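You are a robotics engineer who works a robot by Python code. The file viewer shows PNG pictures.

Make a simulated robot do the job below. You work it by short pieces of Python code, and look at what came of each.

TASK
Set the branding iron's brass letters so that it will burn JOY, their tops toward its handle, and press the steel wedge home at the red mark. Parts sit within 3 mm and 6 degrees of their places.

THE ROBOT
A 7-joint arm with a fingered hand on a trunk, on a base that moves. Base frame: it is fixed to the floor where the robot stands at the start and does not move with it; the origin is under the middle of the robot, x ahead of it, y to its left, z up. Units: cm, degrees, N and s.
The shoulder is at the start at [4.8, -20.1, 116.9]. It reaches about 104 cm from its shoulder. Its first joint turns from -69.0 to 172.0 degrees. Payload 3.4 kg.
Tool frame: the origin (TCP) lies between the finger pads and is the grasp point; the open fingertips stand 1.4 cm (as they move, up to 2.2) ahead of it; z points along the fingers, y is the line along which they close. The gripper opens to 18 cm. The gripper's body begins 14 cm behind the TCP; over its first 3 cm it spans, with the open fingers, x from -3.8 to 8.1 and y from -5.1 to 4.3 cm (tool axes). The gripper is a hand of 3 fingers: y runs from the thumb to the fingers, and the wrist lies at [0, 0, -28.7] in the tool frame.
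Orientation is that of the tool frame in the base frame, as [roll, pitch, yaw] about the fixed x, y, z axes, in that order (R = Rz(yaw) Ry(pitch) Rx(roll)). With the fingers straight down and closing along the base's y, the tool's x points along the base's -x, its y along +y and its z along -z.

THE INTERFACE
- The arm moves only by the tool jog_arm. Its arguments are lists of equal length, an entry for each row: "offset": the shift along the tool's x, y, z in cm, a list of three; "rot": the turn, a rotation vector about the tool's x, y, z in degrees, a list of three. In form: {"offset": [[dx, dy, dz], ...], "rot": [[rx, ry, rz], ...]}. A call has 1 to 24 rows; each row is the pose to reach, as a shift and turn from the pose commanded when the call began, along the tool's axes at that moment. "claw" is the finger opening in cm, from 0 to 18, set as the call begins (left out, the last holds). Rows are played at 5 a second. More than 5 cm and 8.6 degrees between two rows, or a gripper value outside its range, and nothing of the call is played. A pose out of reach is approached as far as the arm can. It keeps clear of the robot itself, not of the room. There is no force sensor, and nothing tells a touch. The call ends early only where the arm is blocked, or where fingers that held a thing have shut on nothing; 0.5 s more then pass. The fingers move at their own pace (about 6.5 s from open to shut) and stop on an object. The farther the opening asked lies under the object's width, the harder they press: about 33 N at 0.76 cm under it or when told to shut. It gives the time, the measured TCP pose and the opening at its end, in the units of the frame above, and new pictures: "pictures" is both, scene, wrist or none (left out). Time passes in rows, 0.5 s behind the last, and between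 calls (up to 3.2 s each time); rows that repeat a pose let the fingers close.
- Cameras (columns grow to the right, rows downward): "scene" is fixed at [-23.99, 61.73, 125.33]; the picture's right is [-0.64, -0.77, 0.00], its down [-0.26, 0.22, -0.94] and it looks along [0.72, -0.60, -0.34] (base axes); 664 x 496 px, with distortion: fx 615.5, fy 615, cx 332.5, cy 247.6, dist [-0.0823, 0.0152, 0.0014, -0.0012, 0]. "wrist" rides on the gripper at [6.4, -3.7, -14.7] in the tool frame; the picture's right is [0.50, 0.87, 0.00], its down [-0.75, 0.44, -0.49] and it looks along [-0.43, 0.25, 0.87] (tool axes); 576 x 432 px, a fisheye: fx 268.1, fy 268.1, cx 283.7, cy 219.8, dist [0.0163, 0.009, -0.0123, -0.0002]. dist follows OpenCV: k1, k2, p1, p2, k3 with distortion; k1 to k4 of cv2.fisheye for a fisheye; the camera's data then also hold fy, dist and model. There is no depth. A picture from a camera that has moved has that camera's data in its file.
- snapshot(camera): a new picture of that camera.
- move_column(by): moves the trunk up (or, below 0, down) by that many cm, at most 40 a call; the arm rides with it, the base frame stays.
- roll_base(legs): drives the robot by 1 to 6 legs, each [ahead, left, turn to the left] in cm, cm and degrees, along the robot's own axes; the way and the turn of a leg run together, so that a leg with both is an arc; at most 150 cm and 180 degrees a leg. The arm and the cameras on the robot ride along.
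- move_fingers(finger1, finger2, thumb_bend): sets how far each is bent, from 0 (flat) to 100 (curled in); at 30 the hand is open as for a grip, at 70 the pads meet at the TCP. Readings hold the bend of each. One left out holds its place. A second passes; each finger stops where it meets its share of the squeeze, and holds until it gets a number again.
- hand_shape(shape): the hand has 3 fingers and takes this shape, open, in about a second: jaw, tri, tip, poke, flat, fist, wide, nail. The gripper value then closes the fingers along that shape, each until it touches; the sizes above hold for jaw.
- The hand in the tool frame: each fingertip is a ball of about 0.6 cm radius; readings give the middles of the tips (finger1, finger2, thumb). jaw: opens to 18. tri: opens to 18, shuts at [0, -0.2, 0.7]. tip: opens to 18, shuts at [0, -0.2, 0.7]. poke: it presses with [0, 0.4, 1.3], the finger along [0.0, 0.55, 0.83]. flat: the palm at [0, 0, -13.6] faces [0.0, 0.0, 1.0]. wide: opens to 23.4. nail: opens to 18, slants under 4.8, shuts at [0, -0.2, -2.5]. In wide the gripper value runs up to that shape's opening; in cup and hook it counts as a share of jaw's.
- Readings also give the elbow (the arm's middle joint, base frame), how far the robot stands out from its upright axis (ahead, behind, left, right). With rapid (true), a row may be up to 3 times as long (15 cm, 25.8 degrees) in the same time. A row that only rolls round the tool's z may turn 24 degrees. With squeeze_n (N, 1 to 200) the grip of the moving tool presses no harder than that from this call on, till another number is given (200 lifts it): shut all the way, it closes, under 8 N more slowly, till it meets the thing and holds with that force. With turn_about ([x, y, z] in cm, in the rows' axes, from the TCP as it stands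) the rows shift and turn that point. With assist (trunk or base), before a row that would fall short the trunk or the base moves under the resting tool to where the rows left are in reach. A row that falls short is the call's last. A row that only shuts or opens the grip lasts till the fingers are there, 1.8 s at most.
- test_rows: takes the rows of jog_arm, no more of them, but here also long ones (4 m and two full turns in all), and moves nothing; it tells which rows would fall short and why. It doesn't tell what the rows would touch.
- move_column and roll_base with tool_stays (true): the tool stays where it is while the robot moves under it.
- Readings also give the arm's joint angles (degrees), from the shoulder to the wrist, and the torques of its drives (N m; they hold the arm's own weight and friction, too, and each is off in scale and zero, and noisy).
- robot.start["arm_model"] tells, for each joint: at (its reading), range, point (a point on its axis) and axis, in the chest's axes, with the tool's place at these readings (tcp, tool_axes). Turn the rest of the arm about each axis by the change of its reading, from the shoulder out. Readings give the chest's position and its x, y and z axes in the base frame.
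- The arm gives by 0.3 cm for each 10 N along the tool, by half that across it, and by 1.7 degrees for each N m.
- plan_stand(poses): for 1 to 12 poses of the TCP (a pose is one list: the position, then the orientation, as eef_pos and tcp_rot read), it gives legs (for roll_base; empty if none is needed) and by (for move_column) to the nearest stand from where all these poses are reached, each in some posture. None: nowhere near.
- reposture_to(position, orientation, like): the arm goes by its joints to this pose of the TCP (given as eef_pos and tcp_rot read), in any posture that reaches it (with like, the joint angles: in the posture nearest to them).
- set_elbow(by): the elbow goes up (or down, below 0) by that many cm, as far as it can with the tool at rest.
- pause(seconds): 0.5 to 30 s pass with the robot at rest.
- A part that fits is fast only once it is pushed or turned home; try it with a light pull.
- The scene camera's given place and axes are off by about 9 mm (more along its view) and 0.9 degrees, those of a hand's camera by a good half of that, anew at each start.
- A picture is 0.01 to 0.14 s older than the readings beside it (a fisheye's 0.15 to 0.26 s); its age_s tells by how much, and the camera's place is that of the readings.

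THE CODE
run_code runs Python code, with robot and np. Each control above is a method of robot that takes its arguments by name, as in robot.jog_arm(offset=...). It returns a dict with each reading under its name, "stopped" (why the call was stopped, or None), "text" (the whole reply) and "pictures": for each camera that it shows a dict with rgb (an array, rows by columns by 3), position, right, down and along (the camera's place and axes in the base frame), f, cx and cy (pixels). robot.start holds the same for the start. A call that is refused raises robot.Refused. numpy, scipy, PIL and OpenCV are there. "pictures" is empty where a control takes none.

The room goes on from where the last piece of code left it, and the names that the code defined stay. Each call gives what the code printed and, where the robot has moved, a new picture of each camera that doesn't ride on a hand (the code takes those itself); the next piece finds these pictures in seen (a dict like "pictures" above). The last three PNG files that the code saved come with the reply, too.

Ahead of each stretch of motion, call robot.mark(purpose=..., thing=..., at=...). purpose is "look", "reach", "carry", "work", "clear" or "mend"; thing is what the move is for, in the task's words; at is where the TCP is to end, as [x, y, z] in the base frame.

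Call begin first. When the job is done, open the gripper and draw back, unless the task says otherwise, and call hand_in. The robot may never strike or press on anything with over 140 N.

Request:
begin()

```text
The code runs in /workdir/runs/start0.
t: 0.0
eef_pos: [41.73, -15.13, 115.15]
tcp_rot: [179.9, 0.0, 179.9]
grip_width: 18.01
shape: jaw
bend: [30.0, 30.0, 30.0]
fingertips: [[8.29, 4.81, 0.71], [-8.26, 4.9, 0.62], [-0.02, -9.55, 0.71]]
joint angles: [-9.3, 147.1, 31.8, 107.9, -36.5, 78.9, 126.9]
joint torques: [13.05, 6.62, 5.12, -7.24, 0.59, -0.22, 0.04]
elbow: [15.99, -39.6, 148.09]
trunk travel left (down, up): [-27.6, 26.6]
robot x, y, heading: [0.01, -0.04, 0.1]
stands out: [51.0, 25.5, 23.6, 48.6]
chest position: [3.02, -0.45, 116.93]
chest axes: [[0.9953, 0.0004, -0.0969], [0.0, 1.0, 0.0039], [0.0969, -0.0039, 0.9953]]
at 0 s; pictures: scene
```

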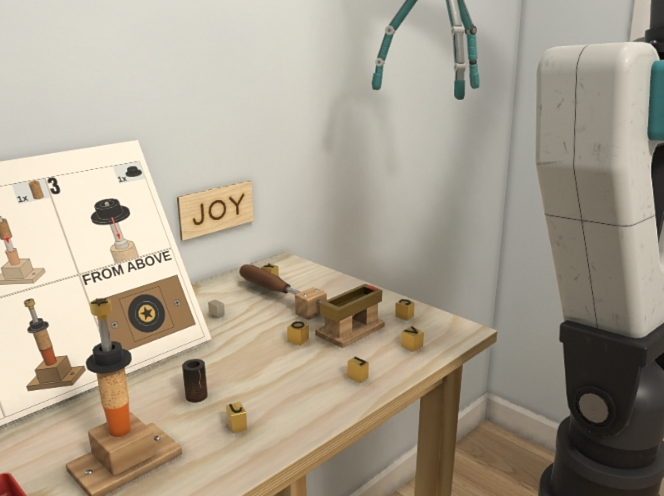

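```python
from PIL import Image
import cv2
print(robot.start.keys())
print(robot.start['arm_model'])
s=robot.snapshot(camera='scene'); w=robot.snapshot(camera='wrist')
print(s.keys())
S=s['pictures']['scene']; W=w['pictures']['wrist']
print({k:v for k,v in S.items() if k!='rgb'}); print({k:v for k,v in W.items() if k!='rgb'})
def crop(P,box,k,name):
    im=Image.fromarray(P['rgb']).crop(box); im=im.resize((int(im.width*k),int(im.height*k)),Image.LANCZOS); im.save(name)
crop(S,(190,240,460,450),5,'a.png')
crop(W,(0,0,576,432),2,'b.png')
```

```text
dict_keys(['stopped', 'text', 't', 'eef_pos', 'tcp_rot', 'grip_width', 'shape', 'bend', 'fingertips', 'joint angles', 'joint torques', 'elbow', 'trunk travel left (down, up)', 'robot x, y, heading', 'stands out', 'chest position', 'chest axes', 'pictures', 'arm_model'])
{'at': [-9.33, 147.07, 31.76, 107.88, -36.49, 78.91, 126.9], 'range': [[-66.0, 170.0], [-23.0, 147.0], [-147.0, 147.0], [2.0, 144.0], [-164.0, 164.0], [-115.0, 115.0], [-172.0, 172.0]], 'point': [[1.7, -12.15, 0.09], [1.69, -19.64, 0.11], [3.24, -25.88, 9.7], [9.69, -39.02, 32.55], [20.08, -33.56, 33.9], [35.48, -14.08, 30.64], [36.03, -14.12, 25.17]], 'axis': [[-0.0004, -1.0, 0.0039], [-0.9872, 0.001, 0.1597], [0.1338, -0.5404, 0.8307], [-0.4456, 0.7159, 0.5375], [0.8014, 0.5866, -0.1171], [-0.5956, 0.8007, -0.0645], [0.0993, -0.0063, -0.995]], 'slides': [False, False, False, False, False, False, False], 'tcp': [38.33, -14.26, 2.06], 'tool_axes': [[-0.9951, 0.0017, -0.0993], [0.0023, 1.0, -0.0061], [0.0993, -0.0063, -0.995]]}
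dict_keys(['stopped', 'text', 'taken', 'pictures'])
{'position': array([-23.99,  61.73, 125.33]), 'right': array([-0.6371, -0.7708,  0.    ]), 'down': array([-0.2618,  0.2164, -0.9405]), 'along': array([ 0.7249, -0.5992, -0.3397]), 'f': 615.5, 'cx': 332.5, 'cy': 247.6, 'fy': 615.0, 'dist': array([-0.0823,  0.0152,  0.0014, -0.0012,  0.    ]), 'model': 'radial', 'age_s': 0.075}
{'position': array([ 35.3 , -18.86, 129.77]), 'right': array([-0.4992,  0.8665,  0.0026]), 'down': array([0.7544, 0.4331, 0.4934]), 'along': array([ 0.4264,  0.2483, -0.8699]), 'f': 268.1, 'cx': 283.7, 'cy': 219.8, 'fy': 268.1, 'dist': array([ 0.0163,  0.009 , -0.0123, -0.0002]), 'model': 'fisheye', 'age_s': 0.199}
at 0 s; pictures: a.png, b.png
```

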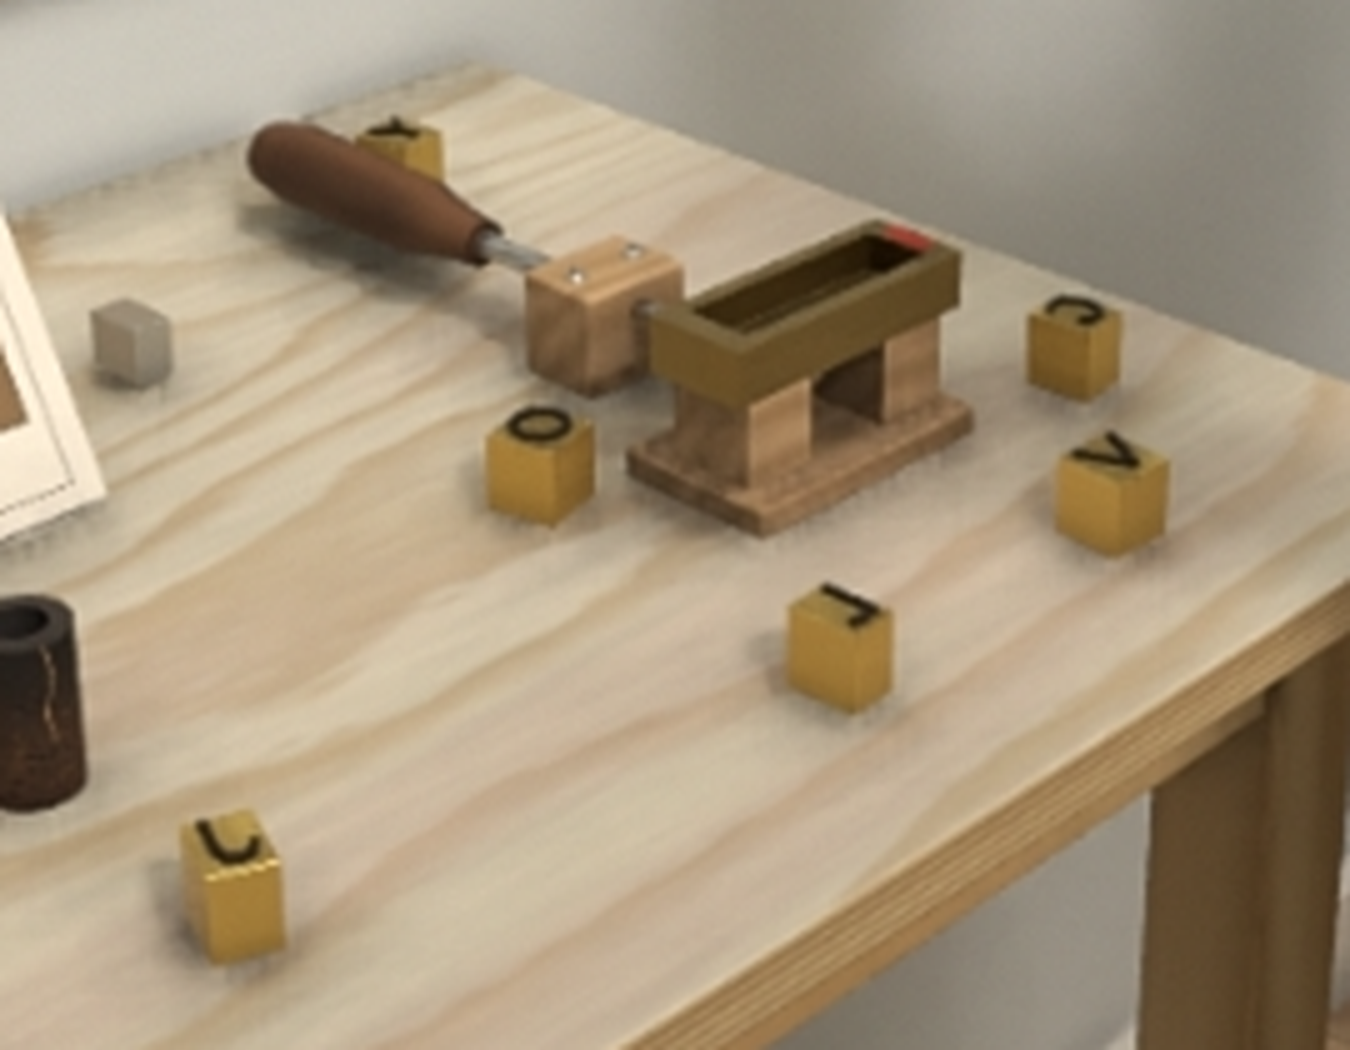

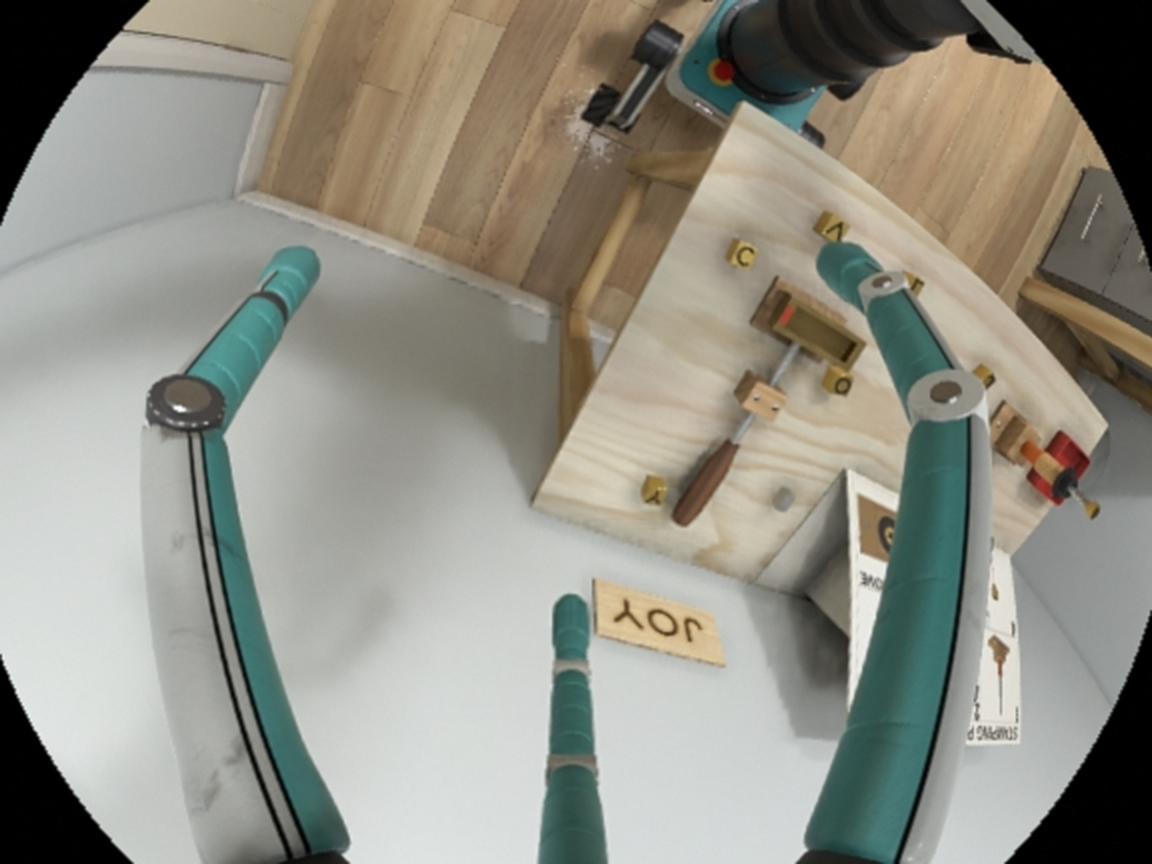

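```python
from scipy.spatial.transform import Rotation as Rot
from scipy.optimize import least_squares
np.set_printoptions(precision=2,suppress=True)
def KD(P): return np.array([[P['f'],0,P['cx']],[0,P['fy'],P['cy']],[0,0,1.]]),np.array(P['dist'],float)
def RC(P): return np.array([P['right'],P['down'],P['along']],float)
def ray(P,uv):
    K,D=KD(P); p=np.array(uv,float).reshape(-1,1,2)
    n=(cv2.fisheye.undistortPoints(p,K,D) if P['model']=='fisheye' else cv2.undistortPoints(p,K,D)).reshape(-1,2)
    d=np.c_[n,np.ones(len(n))]@RC(P); d/=np.linalg.norm(d,axis=1)[:,None]
    return d.squeeze()
def proj(P,X):
    K,D=KD(P); c=(np.array(X,float).reshape(-1,3)-P['position'])@RC(P).T
    if P['model']=='fisheye':
        r=np.hypot(c[:,0],c[:,1])+1e-12; th=np.arctan2(r,c[:,2]); td=th*(1+D[0]*th**2+D[1]*th**4+D[2]*th**6+D[3]*th**8)
        return np.c_[K[0,0]*td*c[:,0]/r+K[0,2],K[1,1]*td*c[:,1]/r+K[1,2]].squeeze()
    return cv2.projectPoints(c,np.zeros(3),np.zeros(3),K,D)[0].squeeze()
def onz(P,uv,z):
    d=np.atleast_2d(ray(P,uv)); return (P['position']+d*((z-P['position'][2])/d[:,2])[:,None]).squeeze()
def tri(obs):
    A=np.zeros((3,3));b=np.zeros(3)
    for P,uv in obs:
        d=ray(P,uv);M=np.eye(3)-np.outer(d,d);A+=M;b+=M@P['position']
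    X=np.linalg.solve(A,b); return X,[np.round(proj(P,X)-uv,1) for P,uv in obs]
sa=lambda u,v:np.array([190+u/5-.5,240+v/5-.5]); wa=lambda u,v:np.array([u/2-.5,v/2-.5])
for n,a,b in [('C',(1075,311),(742,256)),('V',(1112,453),(836,229)),('O',(540,424),(842,385)),('Y',(395,128),(655,496)),('red',(910,238),(787,316)),('wedge',(132,310),(785,500)),('corner',(480,62),(532,504)),('screw1',(633,250),(757,399)),('screw2',(577,274),(776,411))]:
    print(n,*tri([(S,sa(*a)),(W,wa(*b))]))
print(tri([(S,(497,332)),(W,wa(742,101))]))
crop(W,(300,80,520,280),6,'b.png')
```

```text
C [34.66 -1.94 85.32] [array([4.3, 1.2]), array([0.4, 3.9])]
V [27.54  3.94 85.28] [array([4.6, 1.1]), array([0.2, 3.6])]
O [38.97 15.08 84.99] [array([5.7, 3.3]), array([0.6, 4.6])]
Y [59.56  5.91 85.16] [array([5.7, 4.3]), array([0.9, 5.9])]
red [36.6   3.29 88.49] [array([4.3, 1.8]), array([0.4, 4. ])]
wedge [53.24 19.94 84.45] [array([6.7, 5.5]), array([1. , 5.8])]
corner [68.47 -4.04 82.76] [array([5.2, 3.9]), array([0.8, 5.7])]
screw1 [44.7   7.28 86.28] [array([4.9, 2.8]), array([0.6, 4.6])]
screw2 [44.58  9.7  86.25] [array([4.2, 2.5]), array([0.5, 3.9])]
(array([22.72, -9.  , 82.71]), [array([2.1, 0.1]), array([0.1, 1.7])])
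at 0 s; pictures: b.png
```

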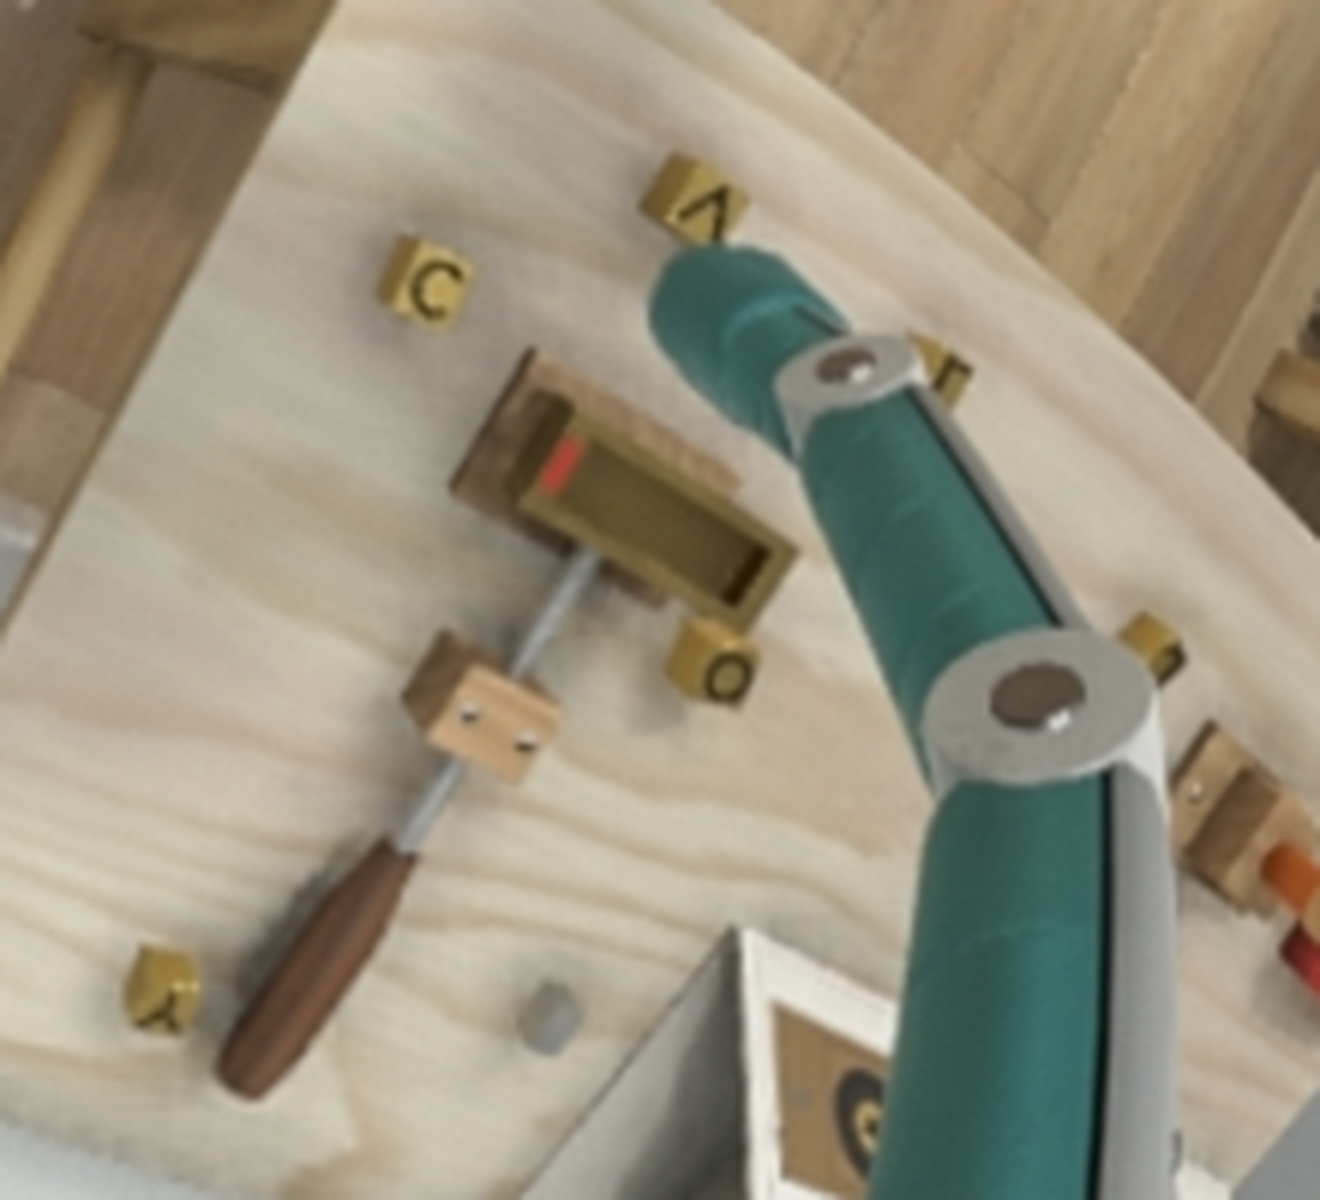

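```python
from PIL import ImageDraw
def top(P,c,half,z,ppc=40,grid=True):
    # top view: up = +x, left = +y
    if np.isscalar(half): half=(half,half)
    H=int(2*half[0]*ppc);Wd=int(2*half[1]*ppc)
    xs=c[0]+half[0]-(np.arange(H)+.5)/ppc; ys=c[1]+half[1]-(np.arange(Wd)+.5)/ppc
    X,Y=np.meshgrid(xs,ys,indexing='ij')
    uv=proj(P,np.c_[X.ravel(),Y.ravel(),np.full(X.size,z)]).reshape(H,Wd,2).astype(np.float32)
    im=Image.fromarray(cv2.remap(P['rgb'],uv[...,0],uv[...,1],cv2.INTER_CUBIC))
    if grid:
        d=ImageDraw.Draw(im); st=1 if ppc>=35 else 5
        for x in range(int(np.ceil(c[0]-half[0])),int(np.floor(c[0]+half[0]))+1):
            if x%st==0:
                v=(c[0]+half[0]-x)*ppc; d.line([0,v,8,v],fill=(255,0,0)); d.text((10,v-5),str(x),fill=(255,0,0))
        for y in range(int(np.ceil(c[1]-half[1])),int(np.floor(c[1]+half[1]))+1):
            if y%st==0:
                u=(c[1]+half[1]-y)*ppc; d.line([u,0,u,8],fill=(0,0,255)); d.text((u-5,10),str(y),fill=(0,0,255))
    return im
def avg(cam,n=6):
    Ps=[robot.snapshot(camera=cam)['pictures'][cam] for i in range(n)]
    P=dict(Ps[-1]); P['rgb']=np.mean([p['rgb'].astype(float) for p in Ps],0).round().astype(np.uint8); return P
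def tile(ims,cols,name):
    w=max(i.width for i in ims);h=max(i.height for i in ims)
    o=Image.new('RGB',(w*cols,h*((len(ims)+cols-1)//cols)))
    for k,i in enumerate(ims): o.paste(i,(k%cols*w,k//cols*h))
    o.save(name)
S0=avg('scene');W0=avg('wrist')
top(S0,(46,18),(26,30),85.2,20).save('a.png')
ims=[]
for n,a in [('C',(1075,311)),('V',(1112,453)),('O',(540,424)),('Y',(395,128)),('L?',(843,606)),('J?',(229,843))]:
    p=onz(S0,sa(*a),85.2);print(n,p);ims.append(top(S0,p,2.5,85.2,80))
tile(ims,3,'b.png')
```

```text
C [35.57 -1.95 85.2 ]
V [28.28  4.07 85.2 ]
O [39.97 15.35 85.2 ]
Y [61.83  5.57 85.2 ]
L? [26.86 15.46 85.2 ]
J? [27.82 33.   85.2 ]
at 0 s; pictures: a.png, b.png
```

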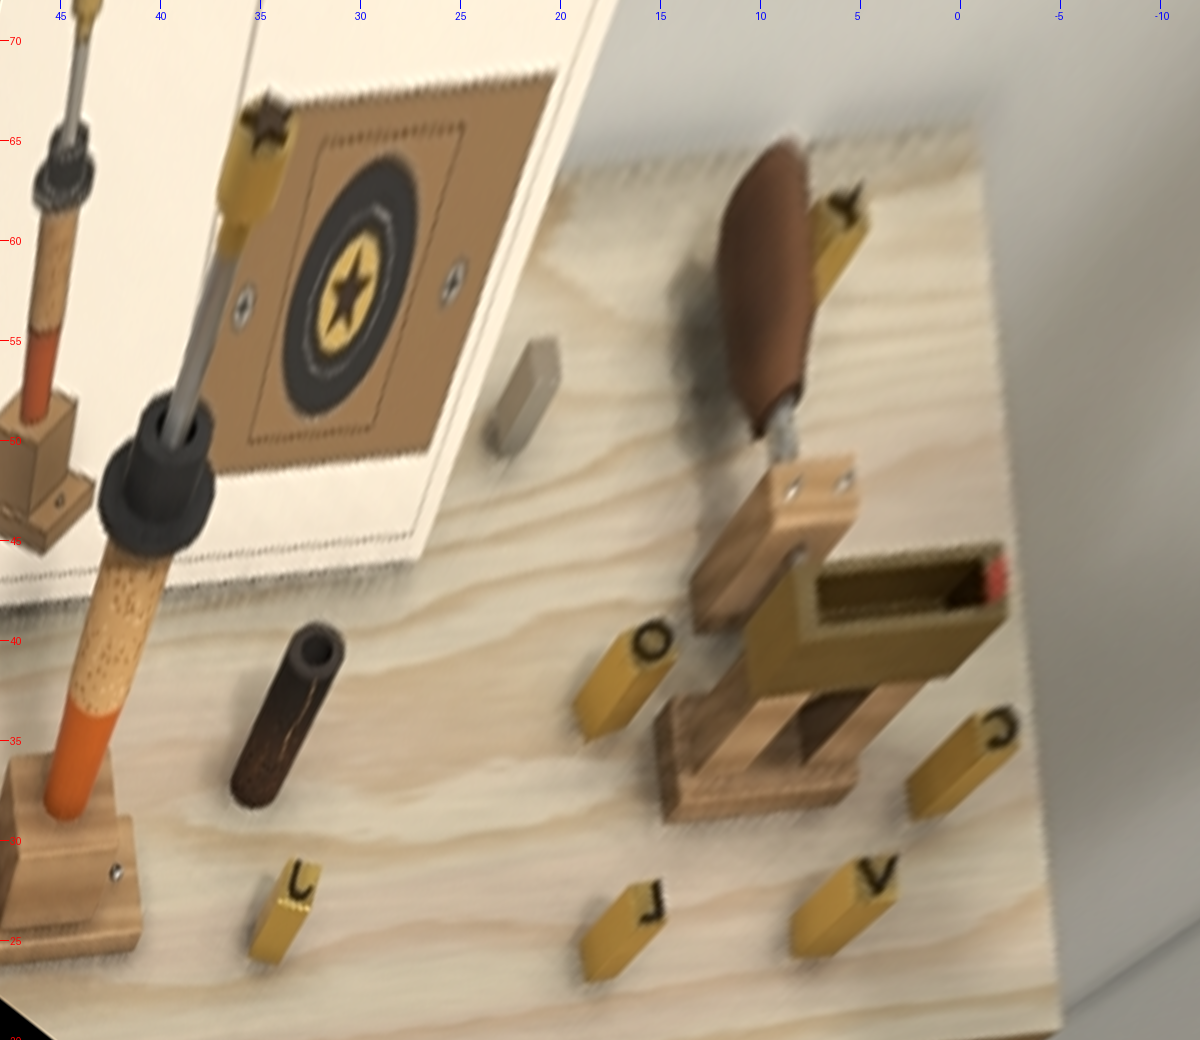

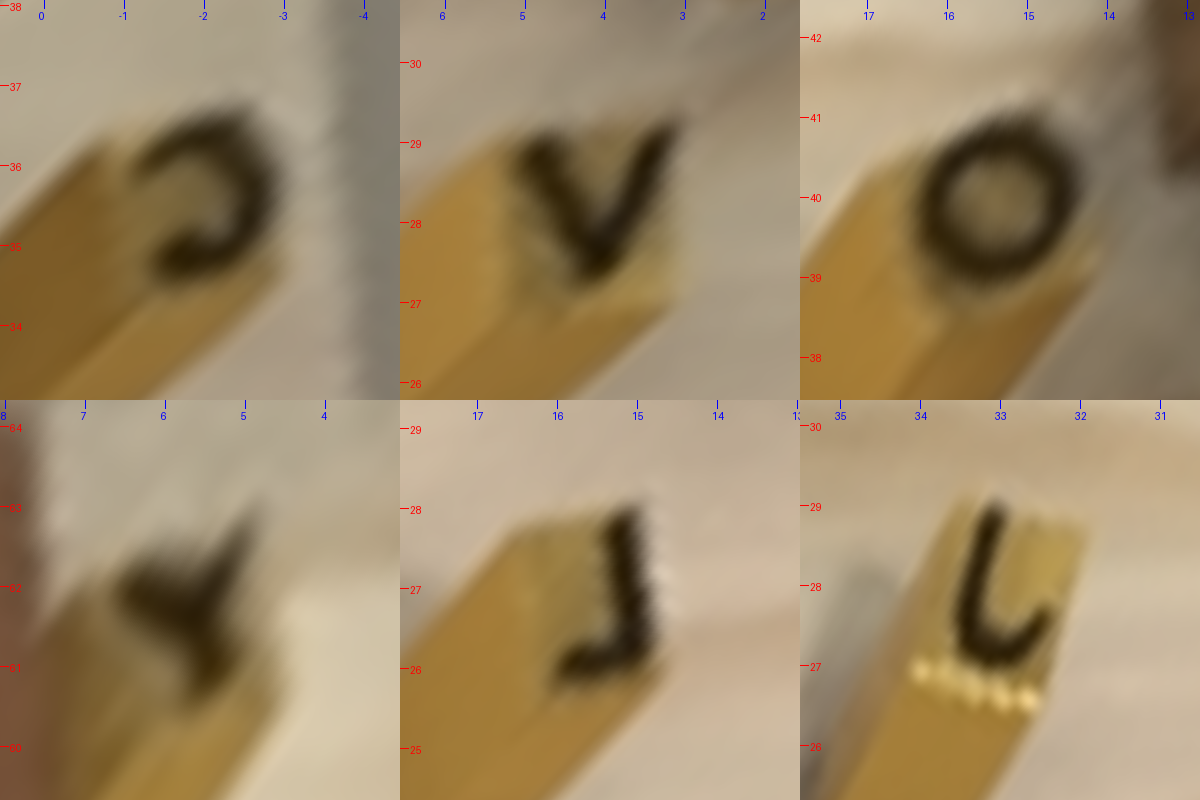

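```python
crop(S0,(350,0,510,120),7,'a.png')
crop(S0,(300,270,400,355),12,'b.png')
crop(S0,(100,120,300,360),5,'c.png')
r0=robot.start
def TR(r): return np.array(r['eef_pos'],float),Rot.from_euler('xyz',r['tcp_rot'],degrees=True).as_matrix()
p,R=TR(r0); tips=p+np.array(r0['fingertips'])@R.T
print(tips); print(proj(S0,tips)); print(proj(W0,tips))
print(tri([(S,(211,344)),(W,wa(847,470))]))
print(tri([(S,(252,180)),(W,wa(596,636))]),tri([(S,(253,222)),(W,wa(594,579))]),tri([(S,(179,196)),(W,wa(725,666))]))
print(tri([(S,(137,140)),(W,wa(1020,743))]))
```

```text
[[ 33.45 -10.3  114.45]
 [ 50.   -10.24 114.54]
 [ 41.73 -24.68 114.42]]
[[462.88 107.27]
 [383.23  96.78]
 [478.42  96.41]]
[[418.22 134.67]
 [284.77 307.18]
 [149.12 134.79]]
(array([46.43, 25.32, 82.27]), [array([3.8, 2.9]), array([0.4, 2.8])])
(array([68.35,  3.37, 98.32]), [array([3.9, 4.7]), array([0.8, 5.7])]) (array([68.36,  3.51, 90.5 ]), [array([4. , 3.9]), array([0.7, 4.9])]) (array([67.04, 18.43, 98.05]), [array([4.4, 6. ]), array([1. , 5.6])])
(array([ 47.92,  33.53, 114.6 ]), [array([ -6.1, -16.3]), array([ -2.9, -10.1])])
at 0 s; pictures: a.png, b.png, c.png
```

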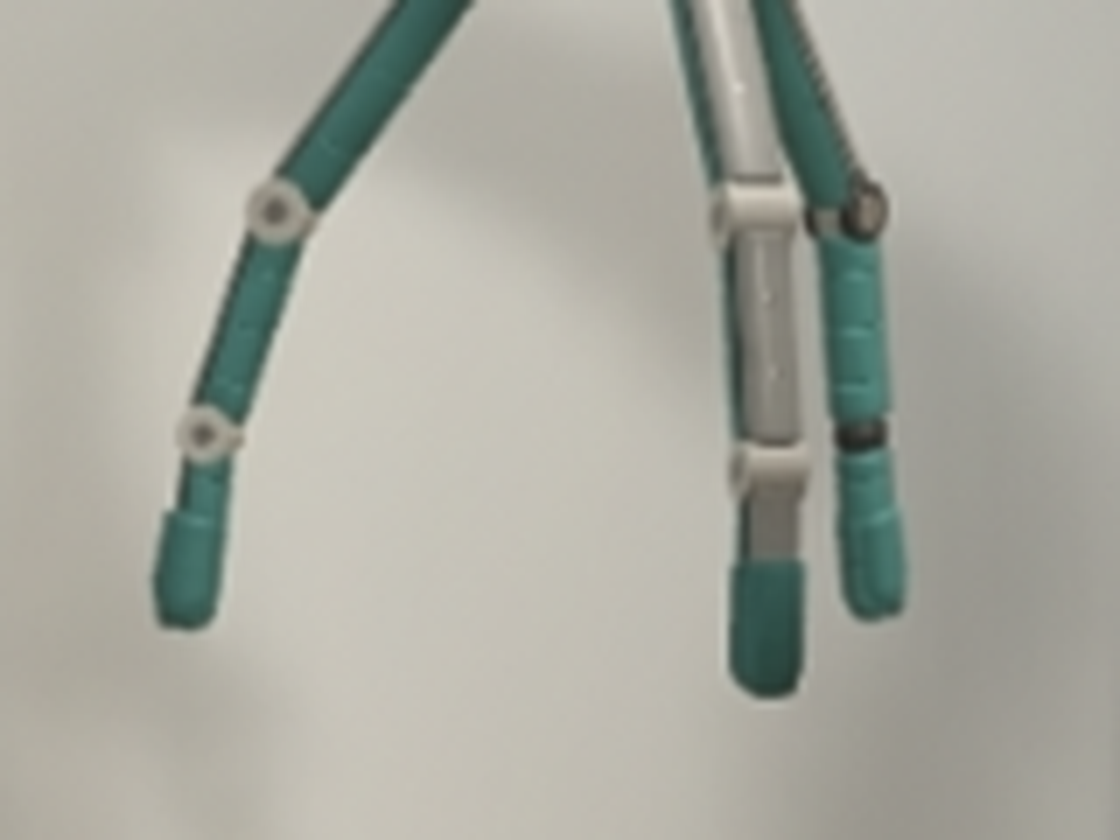

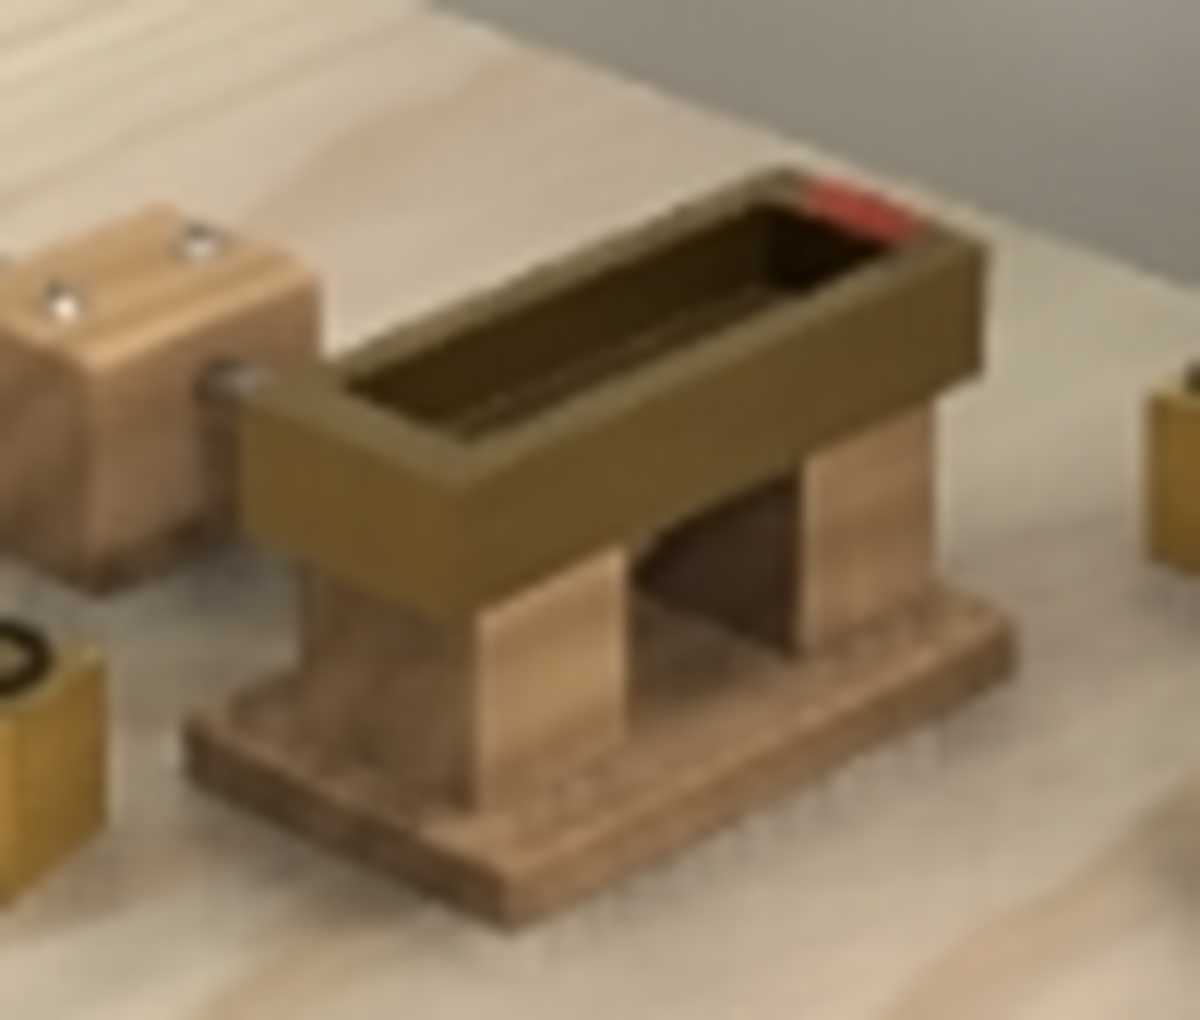

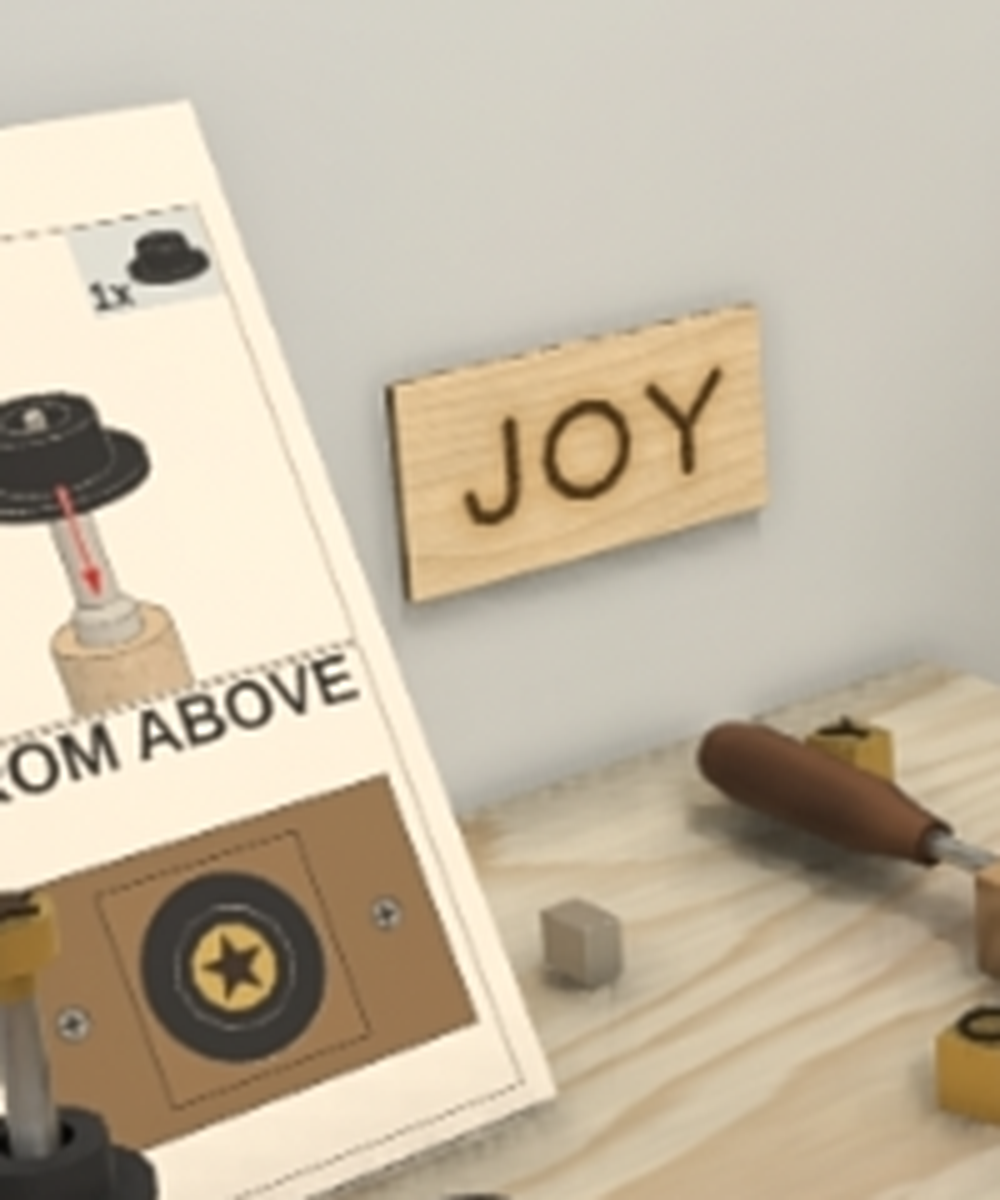

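```python
from scipy.spatial.transform import Slerp
def Rpsi(psi): return Rot.from_euler('xyz',[180,0,psi-90],degrees=True).as_matrix()
cmd={'p':TR(r0)[0],'R':TR(r0)[1]}
last={'r':r0}
def rows_for(poses):
    off=[(cmd['R'].T@(np.array(p)-cmd['p'])).tolist() for p,R in poses]
    rot=[Rot.from_matrix(cmd['R'].T@R).as_rotvec(degrees=True).tolist() for p,R in poses]
    return off,rot
test=[((44,0,101),Rpsi(0)),((59.5,6,92),Rpsi(15)),((59.5,6,85),Rpsi(15)),((36.5,10,95),Rpsi(5)),((36.5,10,89),Rpsi(5)),((39,15,85),Rpsi(15)),((27.5,33,92),Rpsi(-10)),((27.5,33,85),Rpsi(-10)),((36.5,6,95),Rpsi(5)),((53,20,85),Rpsi(-20))]
o,q=rows_for(test)
print(robot.test_rows(offset=o,rot=q)['text'])
print(robot.plan_stand(poses=[list(map(float,p))+Rot.from_matrix(R).as_euler('xyz',degrees=True).tolist() for p,R in test])['text'])
tile([top(W0,(59.5,6),4,85.2,70),top(W0,(53.2,20),4,84.6,70),top(W0,(39,15),4,85.2,70),top(W0,(36.5,7.5),6,88.5,46)],2,'a.png')
```

```text
would fall short: row 1, 2, 3, 4, 5, 6, 7, 8, 9, 10 (row 1: joint 2 at its end (1 is at the shoulder); short by 5.2 cm and 22.0 degrees; another posture of the arm reaches the last pose; with assist the robot looks for a place from which the rows are in reach)
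fingertips at the last pose, as now bent (base frame): [[45.6, 13.9, 84.3], [51.3, 29.5, 84.3], [62.0, 16.8, 84.3]]
legs: [[0.0, 7.5, 0.0]]
by: 0.0
at 0 s; pictures: scene, a.png
```

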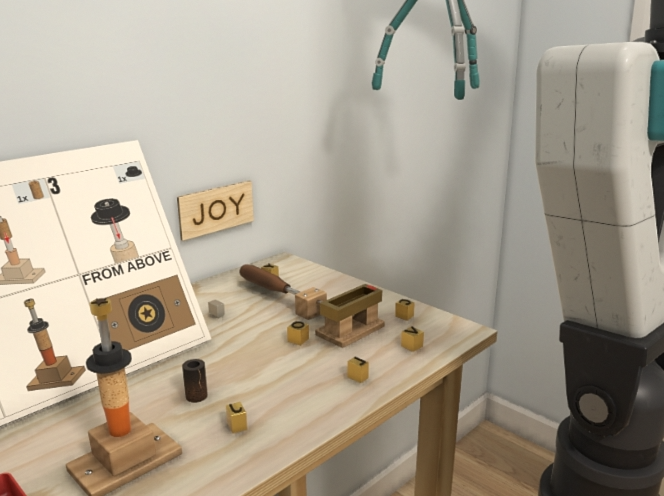

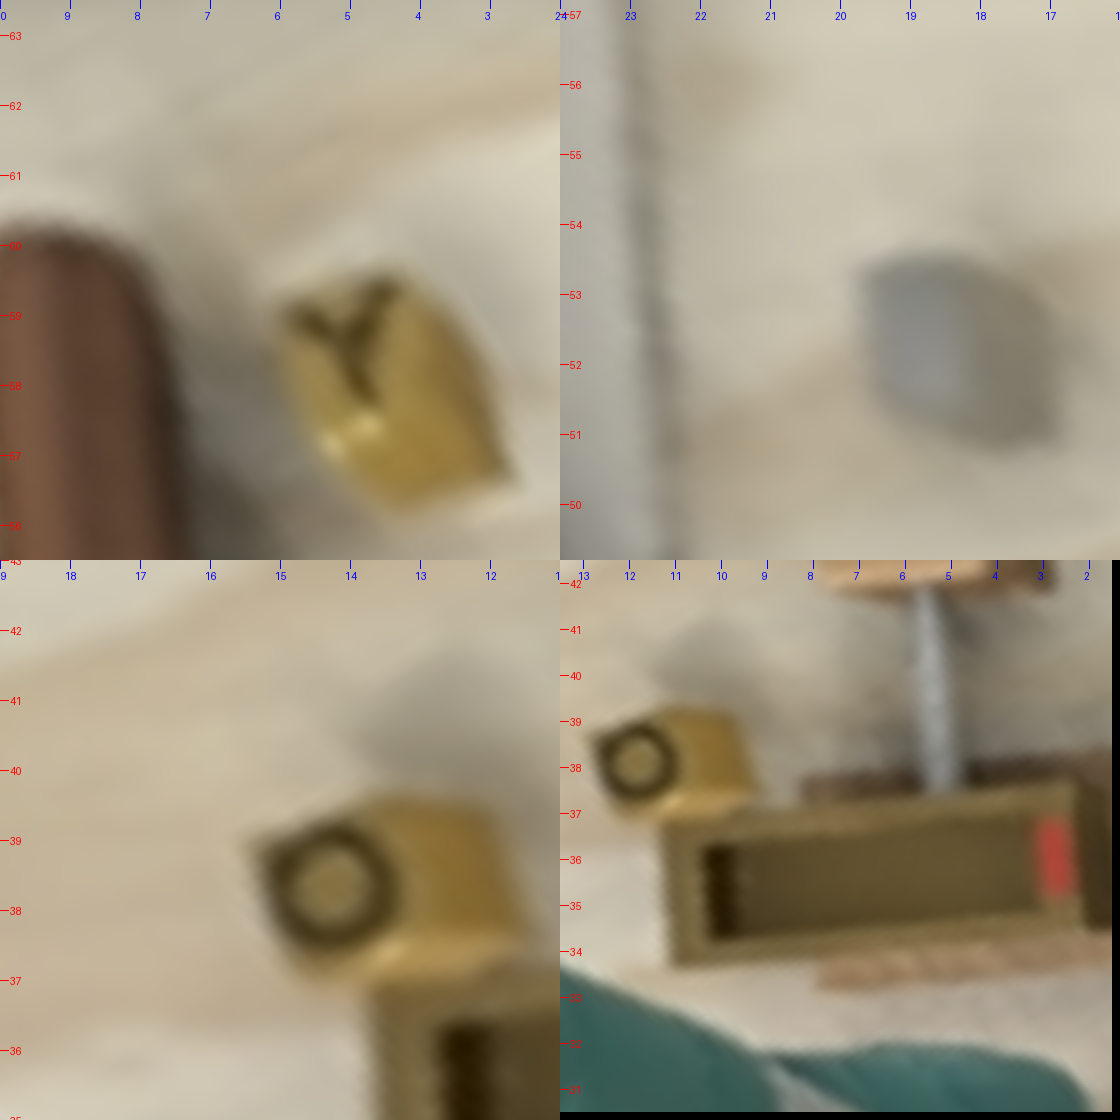

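```python
am=robot.start['arm_model']
q0=np.array(am['at']);rng=np.array(am['range']);pts=np.array(am['point']);axs=np.array(am['axis'])
def fk(q):
    R=np.eye(3);t=np.zeros(3);J=[]
    for i in range(7):
        J.append(R@pts[i]+t)
        Ri=Rot.from_rotvec(axs[i]/np.linalg.norm(axs[i])*np.radians(q[i]-q0[i])).as_matrix()
        t=R@(pts[i]-Ri@pts[i])+t;R=R@Ri
    return R@np.array(am['tcp'])+t,R@np.array(am['tool_axes']).T,np.array(J)
Cp=np.array(r0['chest position']);CR=np.array(r0['chest axes']).T
print(Cp+CR@fk(q0)[0], (Cp+fk(q0)[2]@CR.T))
def ik(p,R,Cp,CR,qi,w=0.02):
    mid=rng.mean(1);hw=(rng[:,1]-rng[:,0])/2
    def f(q):
        a,b,_=fk(q)
        return np.r_[Cp+CR@a-p,Rot.from_matrix(R.T@CR@b).as_rotvec(degrees=True),w*10*((q-mid)/hw)**4]
    s=least_squares(f,np.clip(qi,rng[:,0]+.5,rng[:,1]-.5),bounds=(rng[:,0],rng[:,1]))
    return s.x,np.abs(s.fun[:6]).max()
for dy,dz in [(0,0),(0,15),(15,0),(15,12),(28,0),(28,12),(35,5)]:
    print('shift',dy,dz); q=q0.copy()
    for p,R in test[0:1]+test[2:4]+test[7:8]+test[9:]:
        q,e=ik(np.array(p),R,Cp+[0,dy,dz],CR,q)
        print('  ',p,q.round(0),round(e,2),'elbow',(Cp+[0,dy,dz]+CR@fk(q)[2][3]).round(0))
```

```text
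[ 41.37 -14.7  115.21] [[  4.72 -12.6  116.81]
 [  4.71 -20.09 116.8 ]
 [  7.18 -26.37 126.17]
 [ 15.82 -39.59 148.24]
 [ 26.29 -34.13 148.59]
 [ 41.3  -14.64 143.93]
 [ 41.32 -14.65 138.44]]
shift 0 0
   (44, 0, 101) [-66. 147.  87. 107. -73.  91.  74.] 2.63 elbow [ 37. -38. 127.]
   (59.5, 6, 85) [-66. 147.  64.  96. -75.  67.  42.] 11.09 elbow [ 37. -39. 126.]
   (36.5, 10, 95) [-66. 147.  82. 120. -75.  79.  80.] 10.25 elbow [ 37. -38. 127.]
   (27.5, 33, 85) [-66. 147.  75. 128. -79.  63. 101.] 29.99 elbow [ 37. -38. 127.]
   (53, 20, 85) [-66. 147.  69. 107. -77.  66.  89.] 20.22 elbow [ 37. -39. 127.]
shift 0 15
   (44, 0, 101) [-66. 147.  66. 112. -80.  70.  74.] 3.98 elbow [ 37. -39. 141.]
   (59.5, 6, 85) [-66. 147.  49.  99. -76.  51.  41.] 14.08 elbow [ 37. -39. 141.]
   (36.5, 10, 95) [-66. 147.  63. 123. -84.  62.  80.] 12.39 elbow [ 37. -39. 141.]
   (27.5, 33, 85) [-66. 147.  61. 129. -87.  52. 101.] 32.29 elbow [ 37. -39. 141.]
   (53, 20, 85) [-66. 147.  55. 109. -80.  52.  88.] 22.84 elbow [ 37. -39. 141.]
shift 15 0
   (44, 0, 101) [-39. 135.  52. 113. -62.  77.  54.] 0.0 elbow [ 26. -30. 136.]
   (59.5, 6, 85) [-66. 147.  58.  88. -72.  69.  32.] 2.12 elbow [ 37. -24. 126.]
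   (36.5, 10, 95) [-51. 146.  64. 123. -69.  71.  74.] 0.0 elbow [ 34. -24. 134.]
   (27.5, 33, 85) [-66. 147.  73. 130. -81.  66. 104.] 18.06 elbow [ 37. -23. 127.]
   (53, 20, 85) [-66. 147.  65. 103. -77.  68.  84.] 9.12 elbow [ 37. -24. 126.]
shift 15 12
   (44, 0, 101) [-49. 137.  46. 115. -73.  64.  59.] 0.0 elbow [ 30. -30. 144.]
   (59.5, 6, 85) [-66. 147.  44.  92. -72.  52.  31.] 4.95 elbow [ 37. -24. 137.]
   (36.5, 10, 95) [-66. 147.  61. 123. -86.  66.  80.] 0.73 elbow [ 37. -24. 138.]
   (27.5, 33, 85) [-66. 147.  59. 131. -90.  55. 103.] 20.25 elbow [ 37. -24. 138.]
   (53, 20, 85) [-66. 147.  52. 105. -79.  54.  83.] 11.73 elbow [ 37. -24. 138.]
shift 28 0
   (44, 0, 101) [-22. 123.  31. 112. -63.  79.  36.] 0.0 elbow [ 18. -23. 135.]
   (59.5, 6, 85) [-58. 142.  42.  85. -64.  63.  17.] 0.0 elbow [ 34. -14. 129.]
   (36.5, 10, 95) [-35. 128.  43. 128. -69.  70.  55.] 0.0 elbow [ 23. -21. 135.]
   (27.5, 33, 85) [-66. 147.  70. 133. -84.  68. 107.] 8.19 elbow [ 37. -11. 127.]
   (53, 20, 85) [-66. 147.  60.  97. -76.  69.  77.] 0.65 elbow [ 37. -11. 126.]
shift 28 12
   (44, 0, 101) [-34. 123.  27. 115. -73.  64.  40.] 0.0 elbow [ 21. -23. 144.]
   (59.5, 6, 85) [-66. 147.  32.  83. -61.  48.  15.] 0.52 elbow [ 37. -12. 137.]
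   (36.5, 10, 95) [-49. 133.  37. 128. -85.  57.  63.] 0.0 elbow [ 29. -19. 143.]
   (27.5, 33, 85) [-66. 147.  54. 133. -95.  55. 106.] 11.04 elbow [ 37. -11. 138.]
   (53, 20, 85) [-66. 147.  45. 100. -77.  52.  76.] 4.06 elbow [ 37. -11. 137.]
shift 35 5
   (44, 0, 101) [-17. 118.  17. 110. -68.  75.  27.] 0.0 elbow [ 15. -19. 138.]
   (59.5, 6, 85) [-59. 139.  33.  83. -61.  56.   8.] 0.0 elbow [ 33.  -9. 132.]
   (36.5, 10, 95) [-28. 120.  26. 128. -76.  66.  46.] 0.0 elbow [ 18. -18. 137.]
   (27.5, 33, 85) [-66. 147.  59. 135. -93.  63. 109.] 4.43 elbow [ 37.  -4. 131.]
   (53, 20, 85) [-63. 145.  45.  97. -73.  58.  70.] 0.0 elbow [ 36.  -6. 132.]
at 0 s; pictures: none, as the robot has not moved
```

```python
for dy,dz in [(0,0),(0,12),(8,0),(8,12),(15,0),(15,12)]:
    print('shift',dy,dz); q=np.array([100,20,-80,100,-70,70,60.])
    for p,R in test[0:1]+test[2:4]+test[7:8]+test[9:]:
        q,e=ik(np.array(p),R,Cp+[0,dy,dz],CR,q)
        print('  ',p,q.round(0),round(e,2),'elbow',(Cp+[0,dy,dz]+CR@fk(q)[2][3]).round(0))
qa,e=ik(np.array([42,-3,106.]),Rpsi(0),Cp,CR,np.array([100,20,-80,100,-70,70,60.]))
print(qa,e)
for s_ in np.linspace(0,1,9):
    a,b,J=fk(q0+(qa-q0)*s_); print((Cp+CR@a).round(0),(CR@b)[:,2],(Cp+CR@J[3]).round(0))
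crop(S0,(364,196,664,496),3.5,'a.png');crop(W0,(260,0,576,220),4,'b.png')
```

```text
shift 0 0
   (44, 0, 101) [ 122.   27. -103.  104.  -68.   84.   73.] 0.0 elbow [ 37. -35. 132.]
   (59.5, 6, 85) [  99.   12. -101.   70.  -83.   82.   42.] 0.0 elbow [ 43. -25. 119.]
   (36.5, 10, 95) [ 116.   12. -101.  107.  -72.   79.   86.] 0.0 elbow [ 41. -25. 130.]
   (27.5, 33, 85) [ 88. -23. -89.  79. -98.  93. 112.] 0.87 elbow [ 39.  -2. 112.]
   (53, 20, 85) [ 98.  -4. -99.  64. -83.  83.  88.] 0.0 elbow [ 43. -14. 118.]
shift 0 12
   (44, 0, 101) [ 107.   27. -103.  107.  -82.   80.   77.] 0.0 elbow [ 40. -35. 135.]
   (59.5, 6, 85) [ 86.  11. -98.  65. -95.  77.  40.] 0.0 elbow [ 42. -24. 122.]
   (36.5, 10, 95) [ 100.   11. -103.  107.  -89.   77.   90.] 0.0 elbow [ 43. -24. 131.]
   (27.5, 33, 85) [  64.  -23.  -87.   74. -122.   97.  104.] 0.02 elbow [ 34.  -2. 111.]
   (53, 20, 85) [ 84.  -6. -97.  59. -97.  79.  86.] 0.0 elbow [ 42. -13. 121.]
shift 8 0
   (44, 0, 101) [ 122.   39. -104.  109.  -69.   87.   67.] 0.0 elbow [ 33. -34. 130.]
   (59.5, 6, 85) [  99.   23. -101.   77.  -84.   81.   38.] 0.0 elbow [ 41. -24. 119.]
   (36.5, 10, 95) [ 116.   25. -101.  116.  -74.   80.   83.] 0.0 elbow [ 39. -25. 129.]
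   (27.5, 33, 85) [ 99. -14. -97.  94. -87.  82. 117.] 0.0 elbow [ 41.   0. 119.]
   (53, 20, 85) [ 100.    7. -101.   77.  -83.   81.   88.] 0.0 elbow [ 43. -14. 119.]
shift 8 12
   (44, 0, 101) [ 107.   40. -102.  112.  -84.   82.   71.] 0.0 elbow [ 36. -34. 134.]
   (59.5, 6, 85) [ 86.  22. -98.  73. -95.  77.  37.] 0.0 elbow [ 41. -23. 122.]
   (36.5, 10, 95) [ 100.   24. -103.  116.  -91.   78.   87.] 0.0 elbow [ 41. -25. 131.]
   (27.5, 33, 85) [  78.  -13.  -98.   89. -107.   86.  114.] 0.0 elbow [ 40.  -0. 117.]
   (53, 20, 85) [ 86.   6. -99.  72. -96.  77.  87.] 0.0 elbow [ 43. -13. 122.]
shift 15 0
   (44, 0, 101) [ 123.   50. -105.  112.  -71.   90.   60.] 0.0 elbow [ 29. -32. 129.]
   (59.5, 6, 85) [  99.   32. -101.   82.  -85.   82.   34.] 0.0 elbow [ 39. -23. 119.]
   (36.5, 10, 95) [ 116.   37. -102.  122.  -75.   82.   78.] 0.0 elbow [ 36. -25. 128.]
   (27.5, 33, 85) [ 102.   -5. -100.  106.  -86.   78.  120.] 0.0 elbow [ 43.   1. 121.]
   (53, 20, 85) [ 101.   17. -102.   85.  -84.   80.   87.] 0.0 elbow [ 42. -14. 119.]
shift 15 12
   (44, 0, 101) [ 106.   51. -102.  115.  -85.   84.   63.] 0.0 elbow [ 31. -33. 133.]
   (59.5, 6, 85) [ 85.  30. -97.  77. -96.  76.  33.] 0.0 elbow [ 39. -22. 122.]
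   (36.5, 10, 95) [  99.   36. -103.  122.  -93.   79.   81.] 0.0 elbow [ 38. -25. 130.]
   (27.5, 33, 85) [  82.   -4. -102.  102. -105.   82.  118.] 0.0 elbow [ 42.   1. 119.]
   (53, 20, 85) [  86.   16. -100.   81.  -97.   77.   86.] 0.0 elbow [ 42. -13. 122.]
[ 127.89   32.04 -102.52  106.68  -62.38   87.74   71.04] 0.00018349973396425412
[ 41. -15. 115.] [ 0. -0. -1.] [ 16. -40. 148.]
[ 42. -26. 119.] [ 0.14  0.15 -0.98] [  7. -48. 144.]
[ 41. -32. 118.] [ 0.23  0.33 -0.92] [  2. -54. 135.]
[ 41. -33. 114.] [ 0.24  0.52 -0.82] [  2. -58. 125.]
[ 43. -27. 111.] [ 0.16  0.66 -0.74] [  8. -59. 118.]
[ 44. -19. 110.] [ 0.02  0.69 -0.72] [ 17. -57. 115.]
[ 43. -10. 109.] [-0.11  0.59 -0.8 ] [ 26. -52. 117.]
[ 42.  -4. 108.] [-0.13  0.35 -0.93] [ 32. -46. 125.]
[ 42.  -3. 106.] [ 0.  0. -1.] [ 34. -38. 135.]
at 0 s; pictures: a.png, b.png
```

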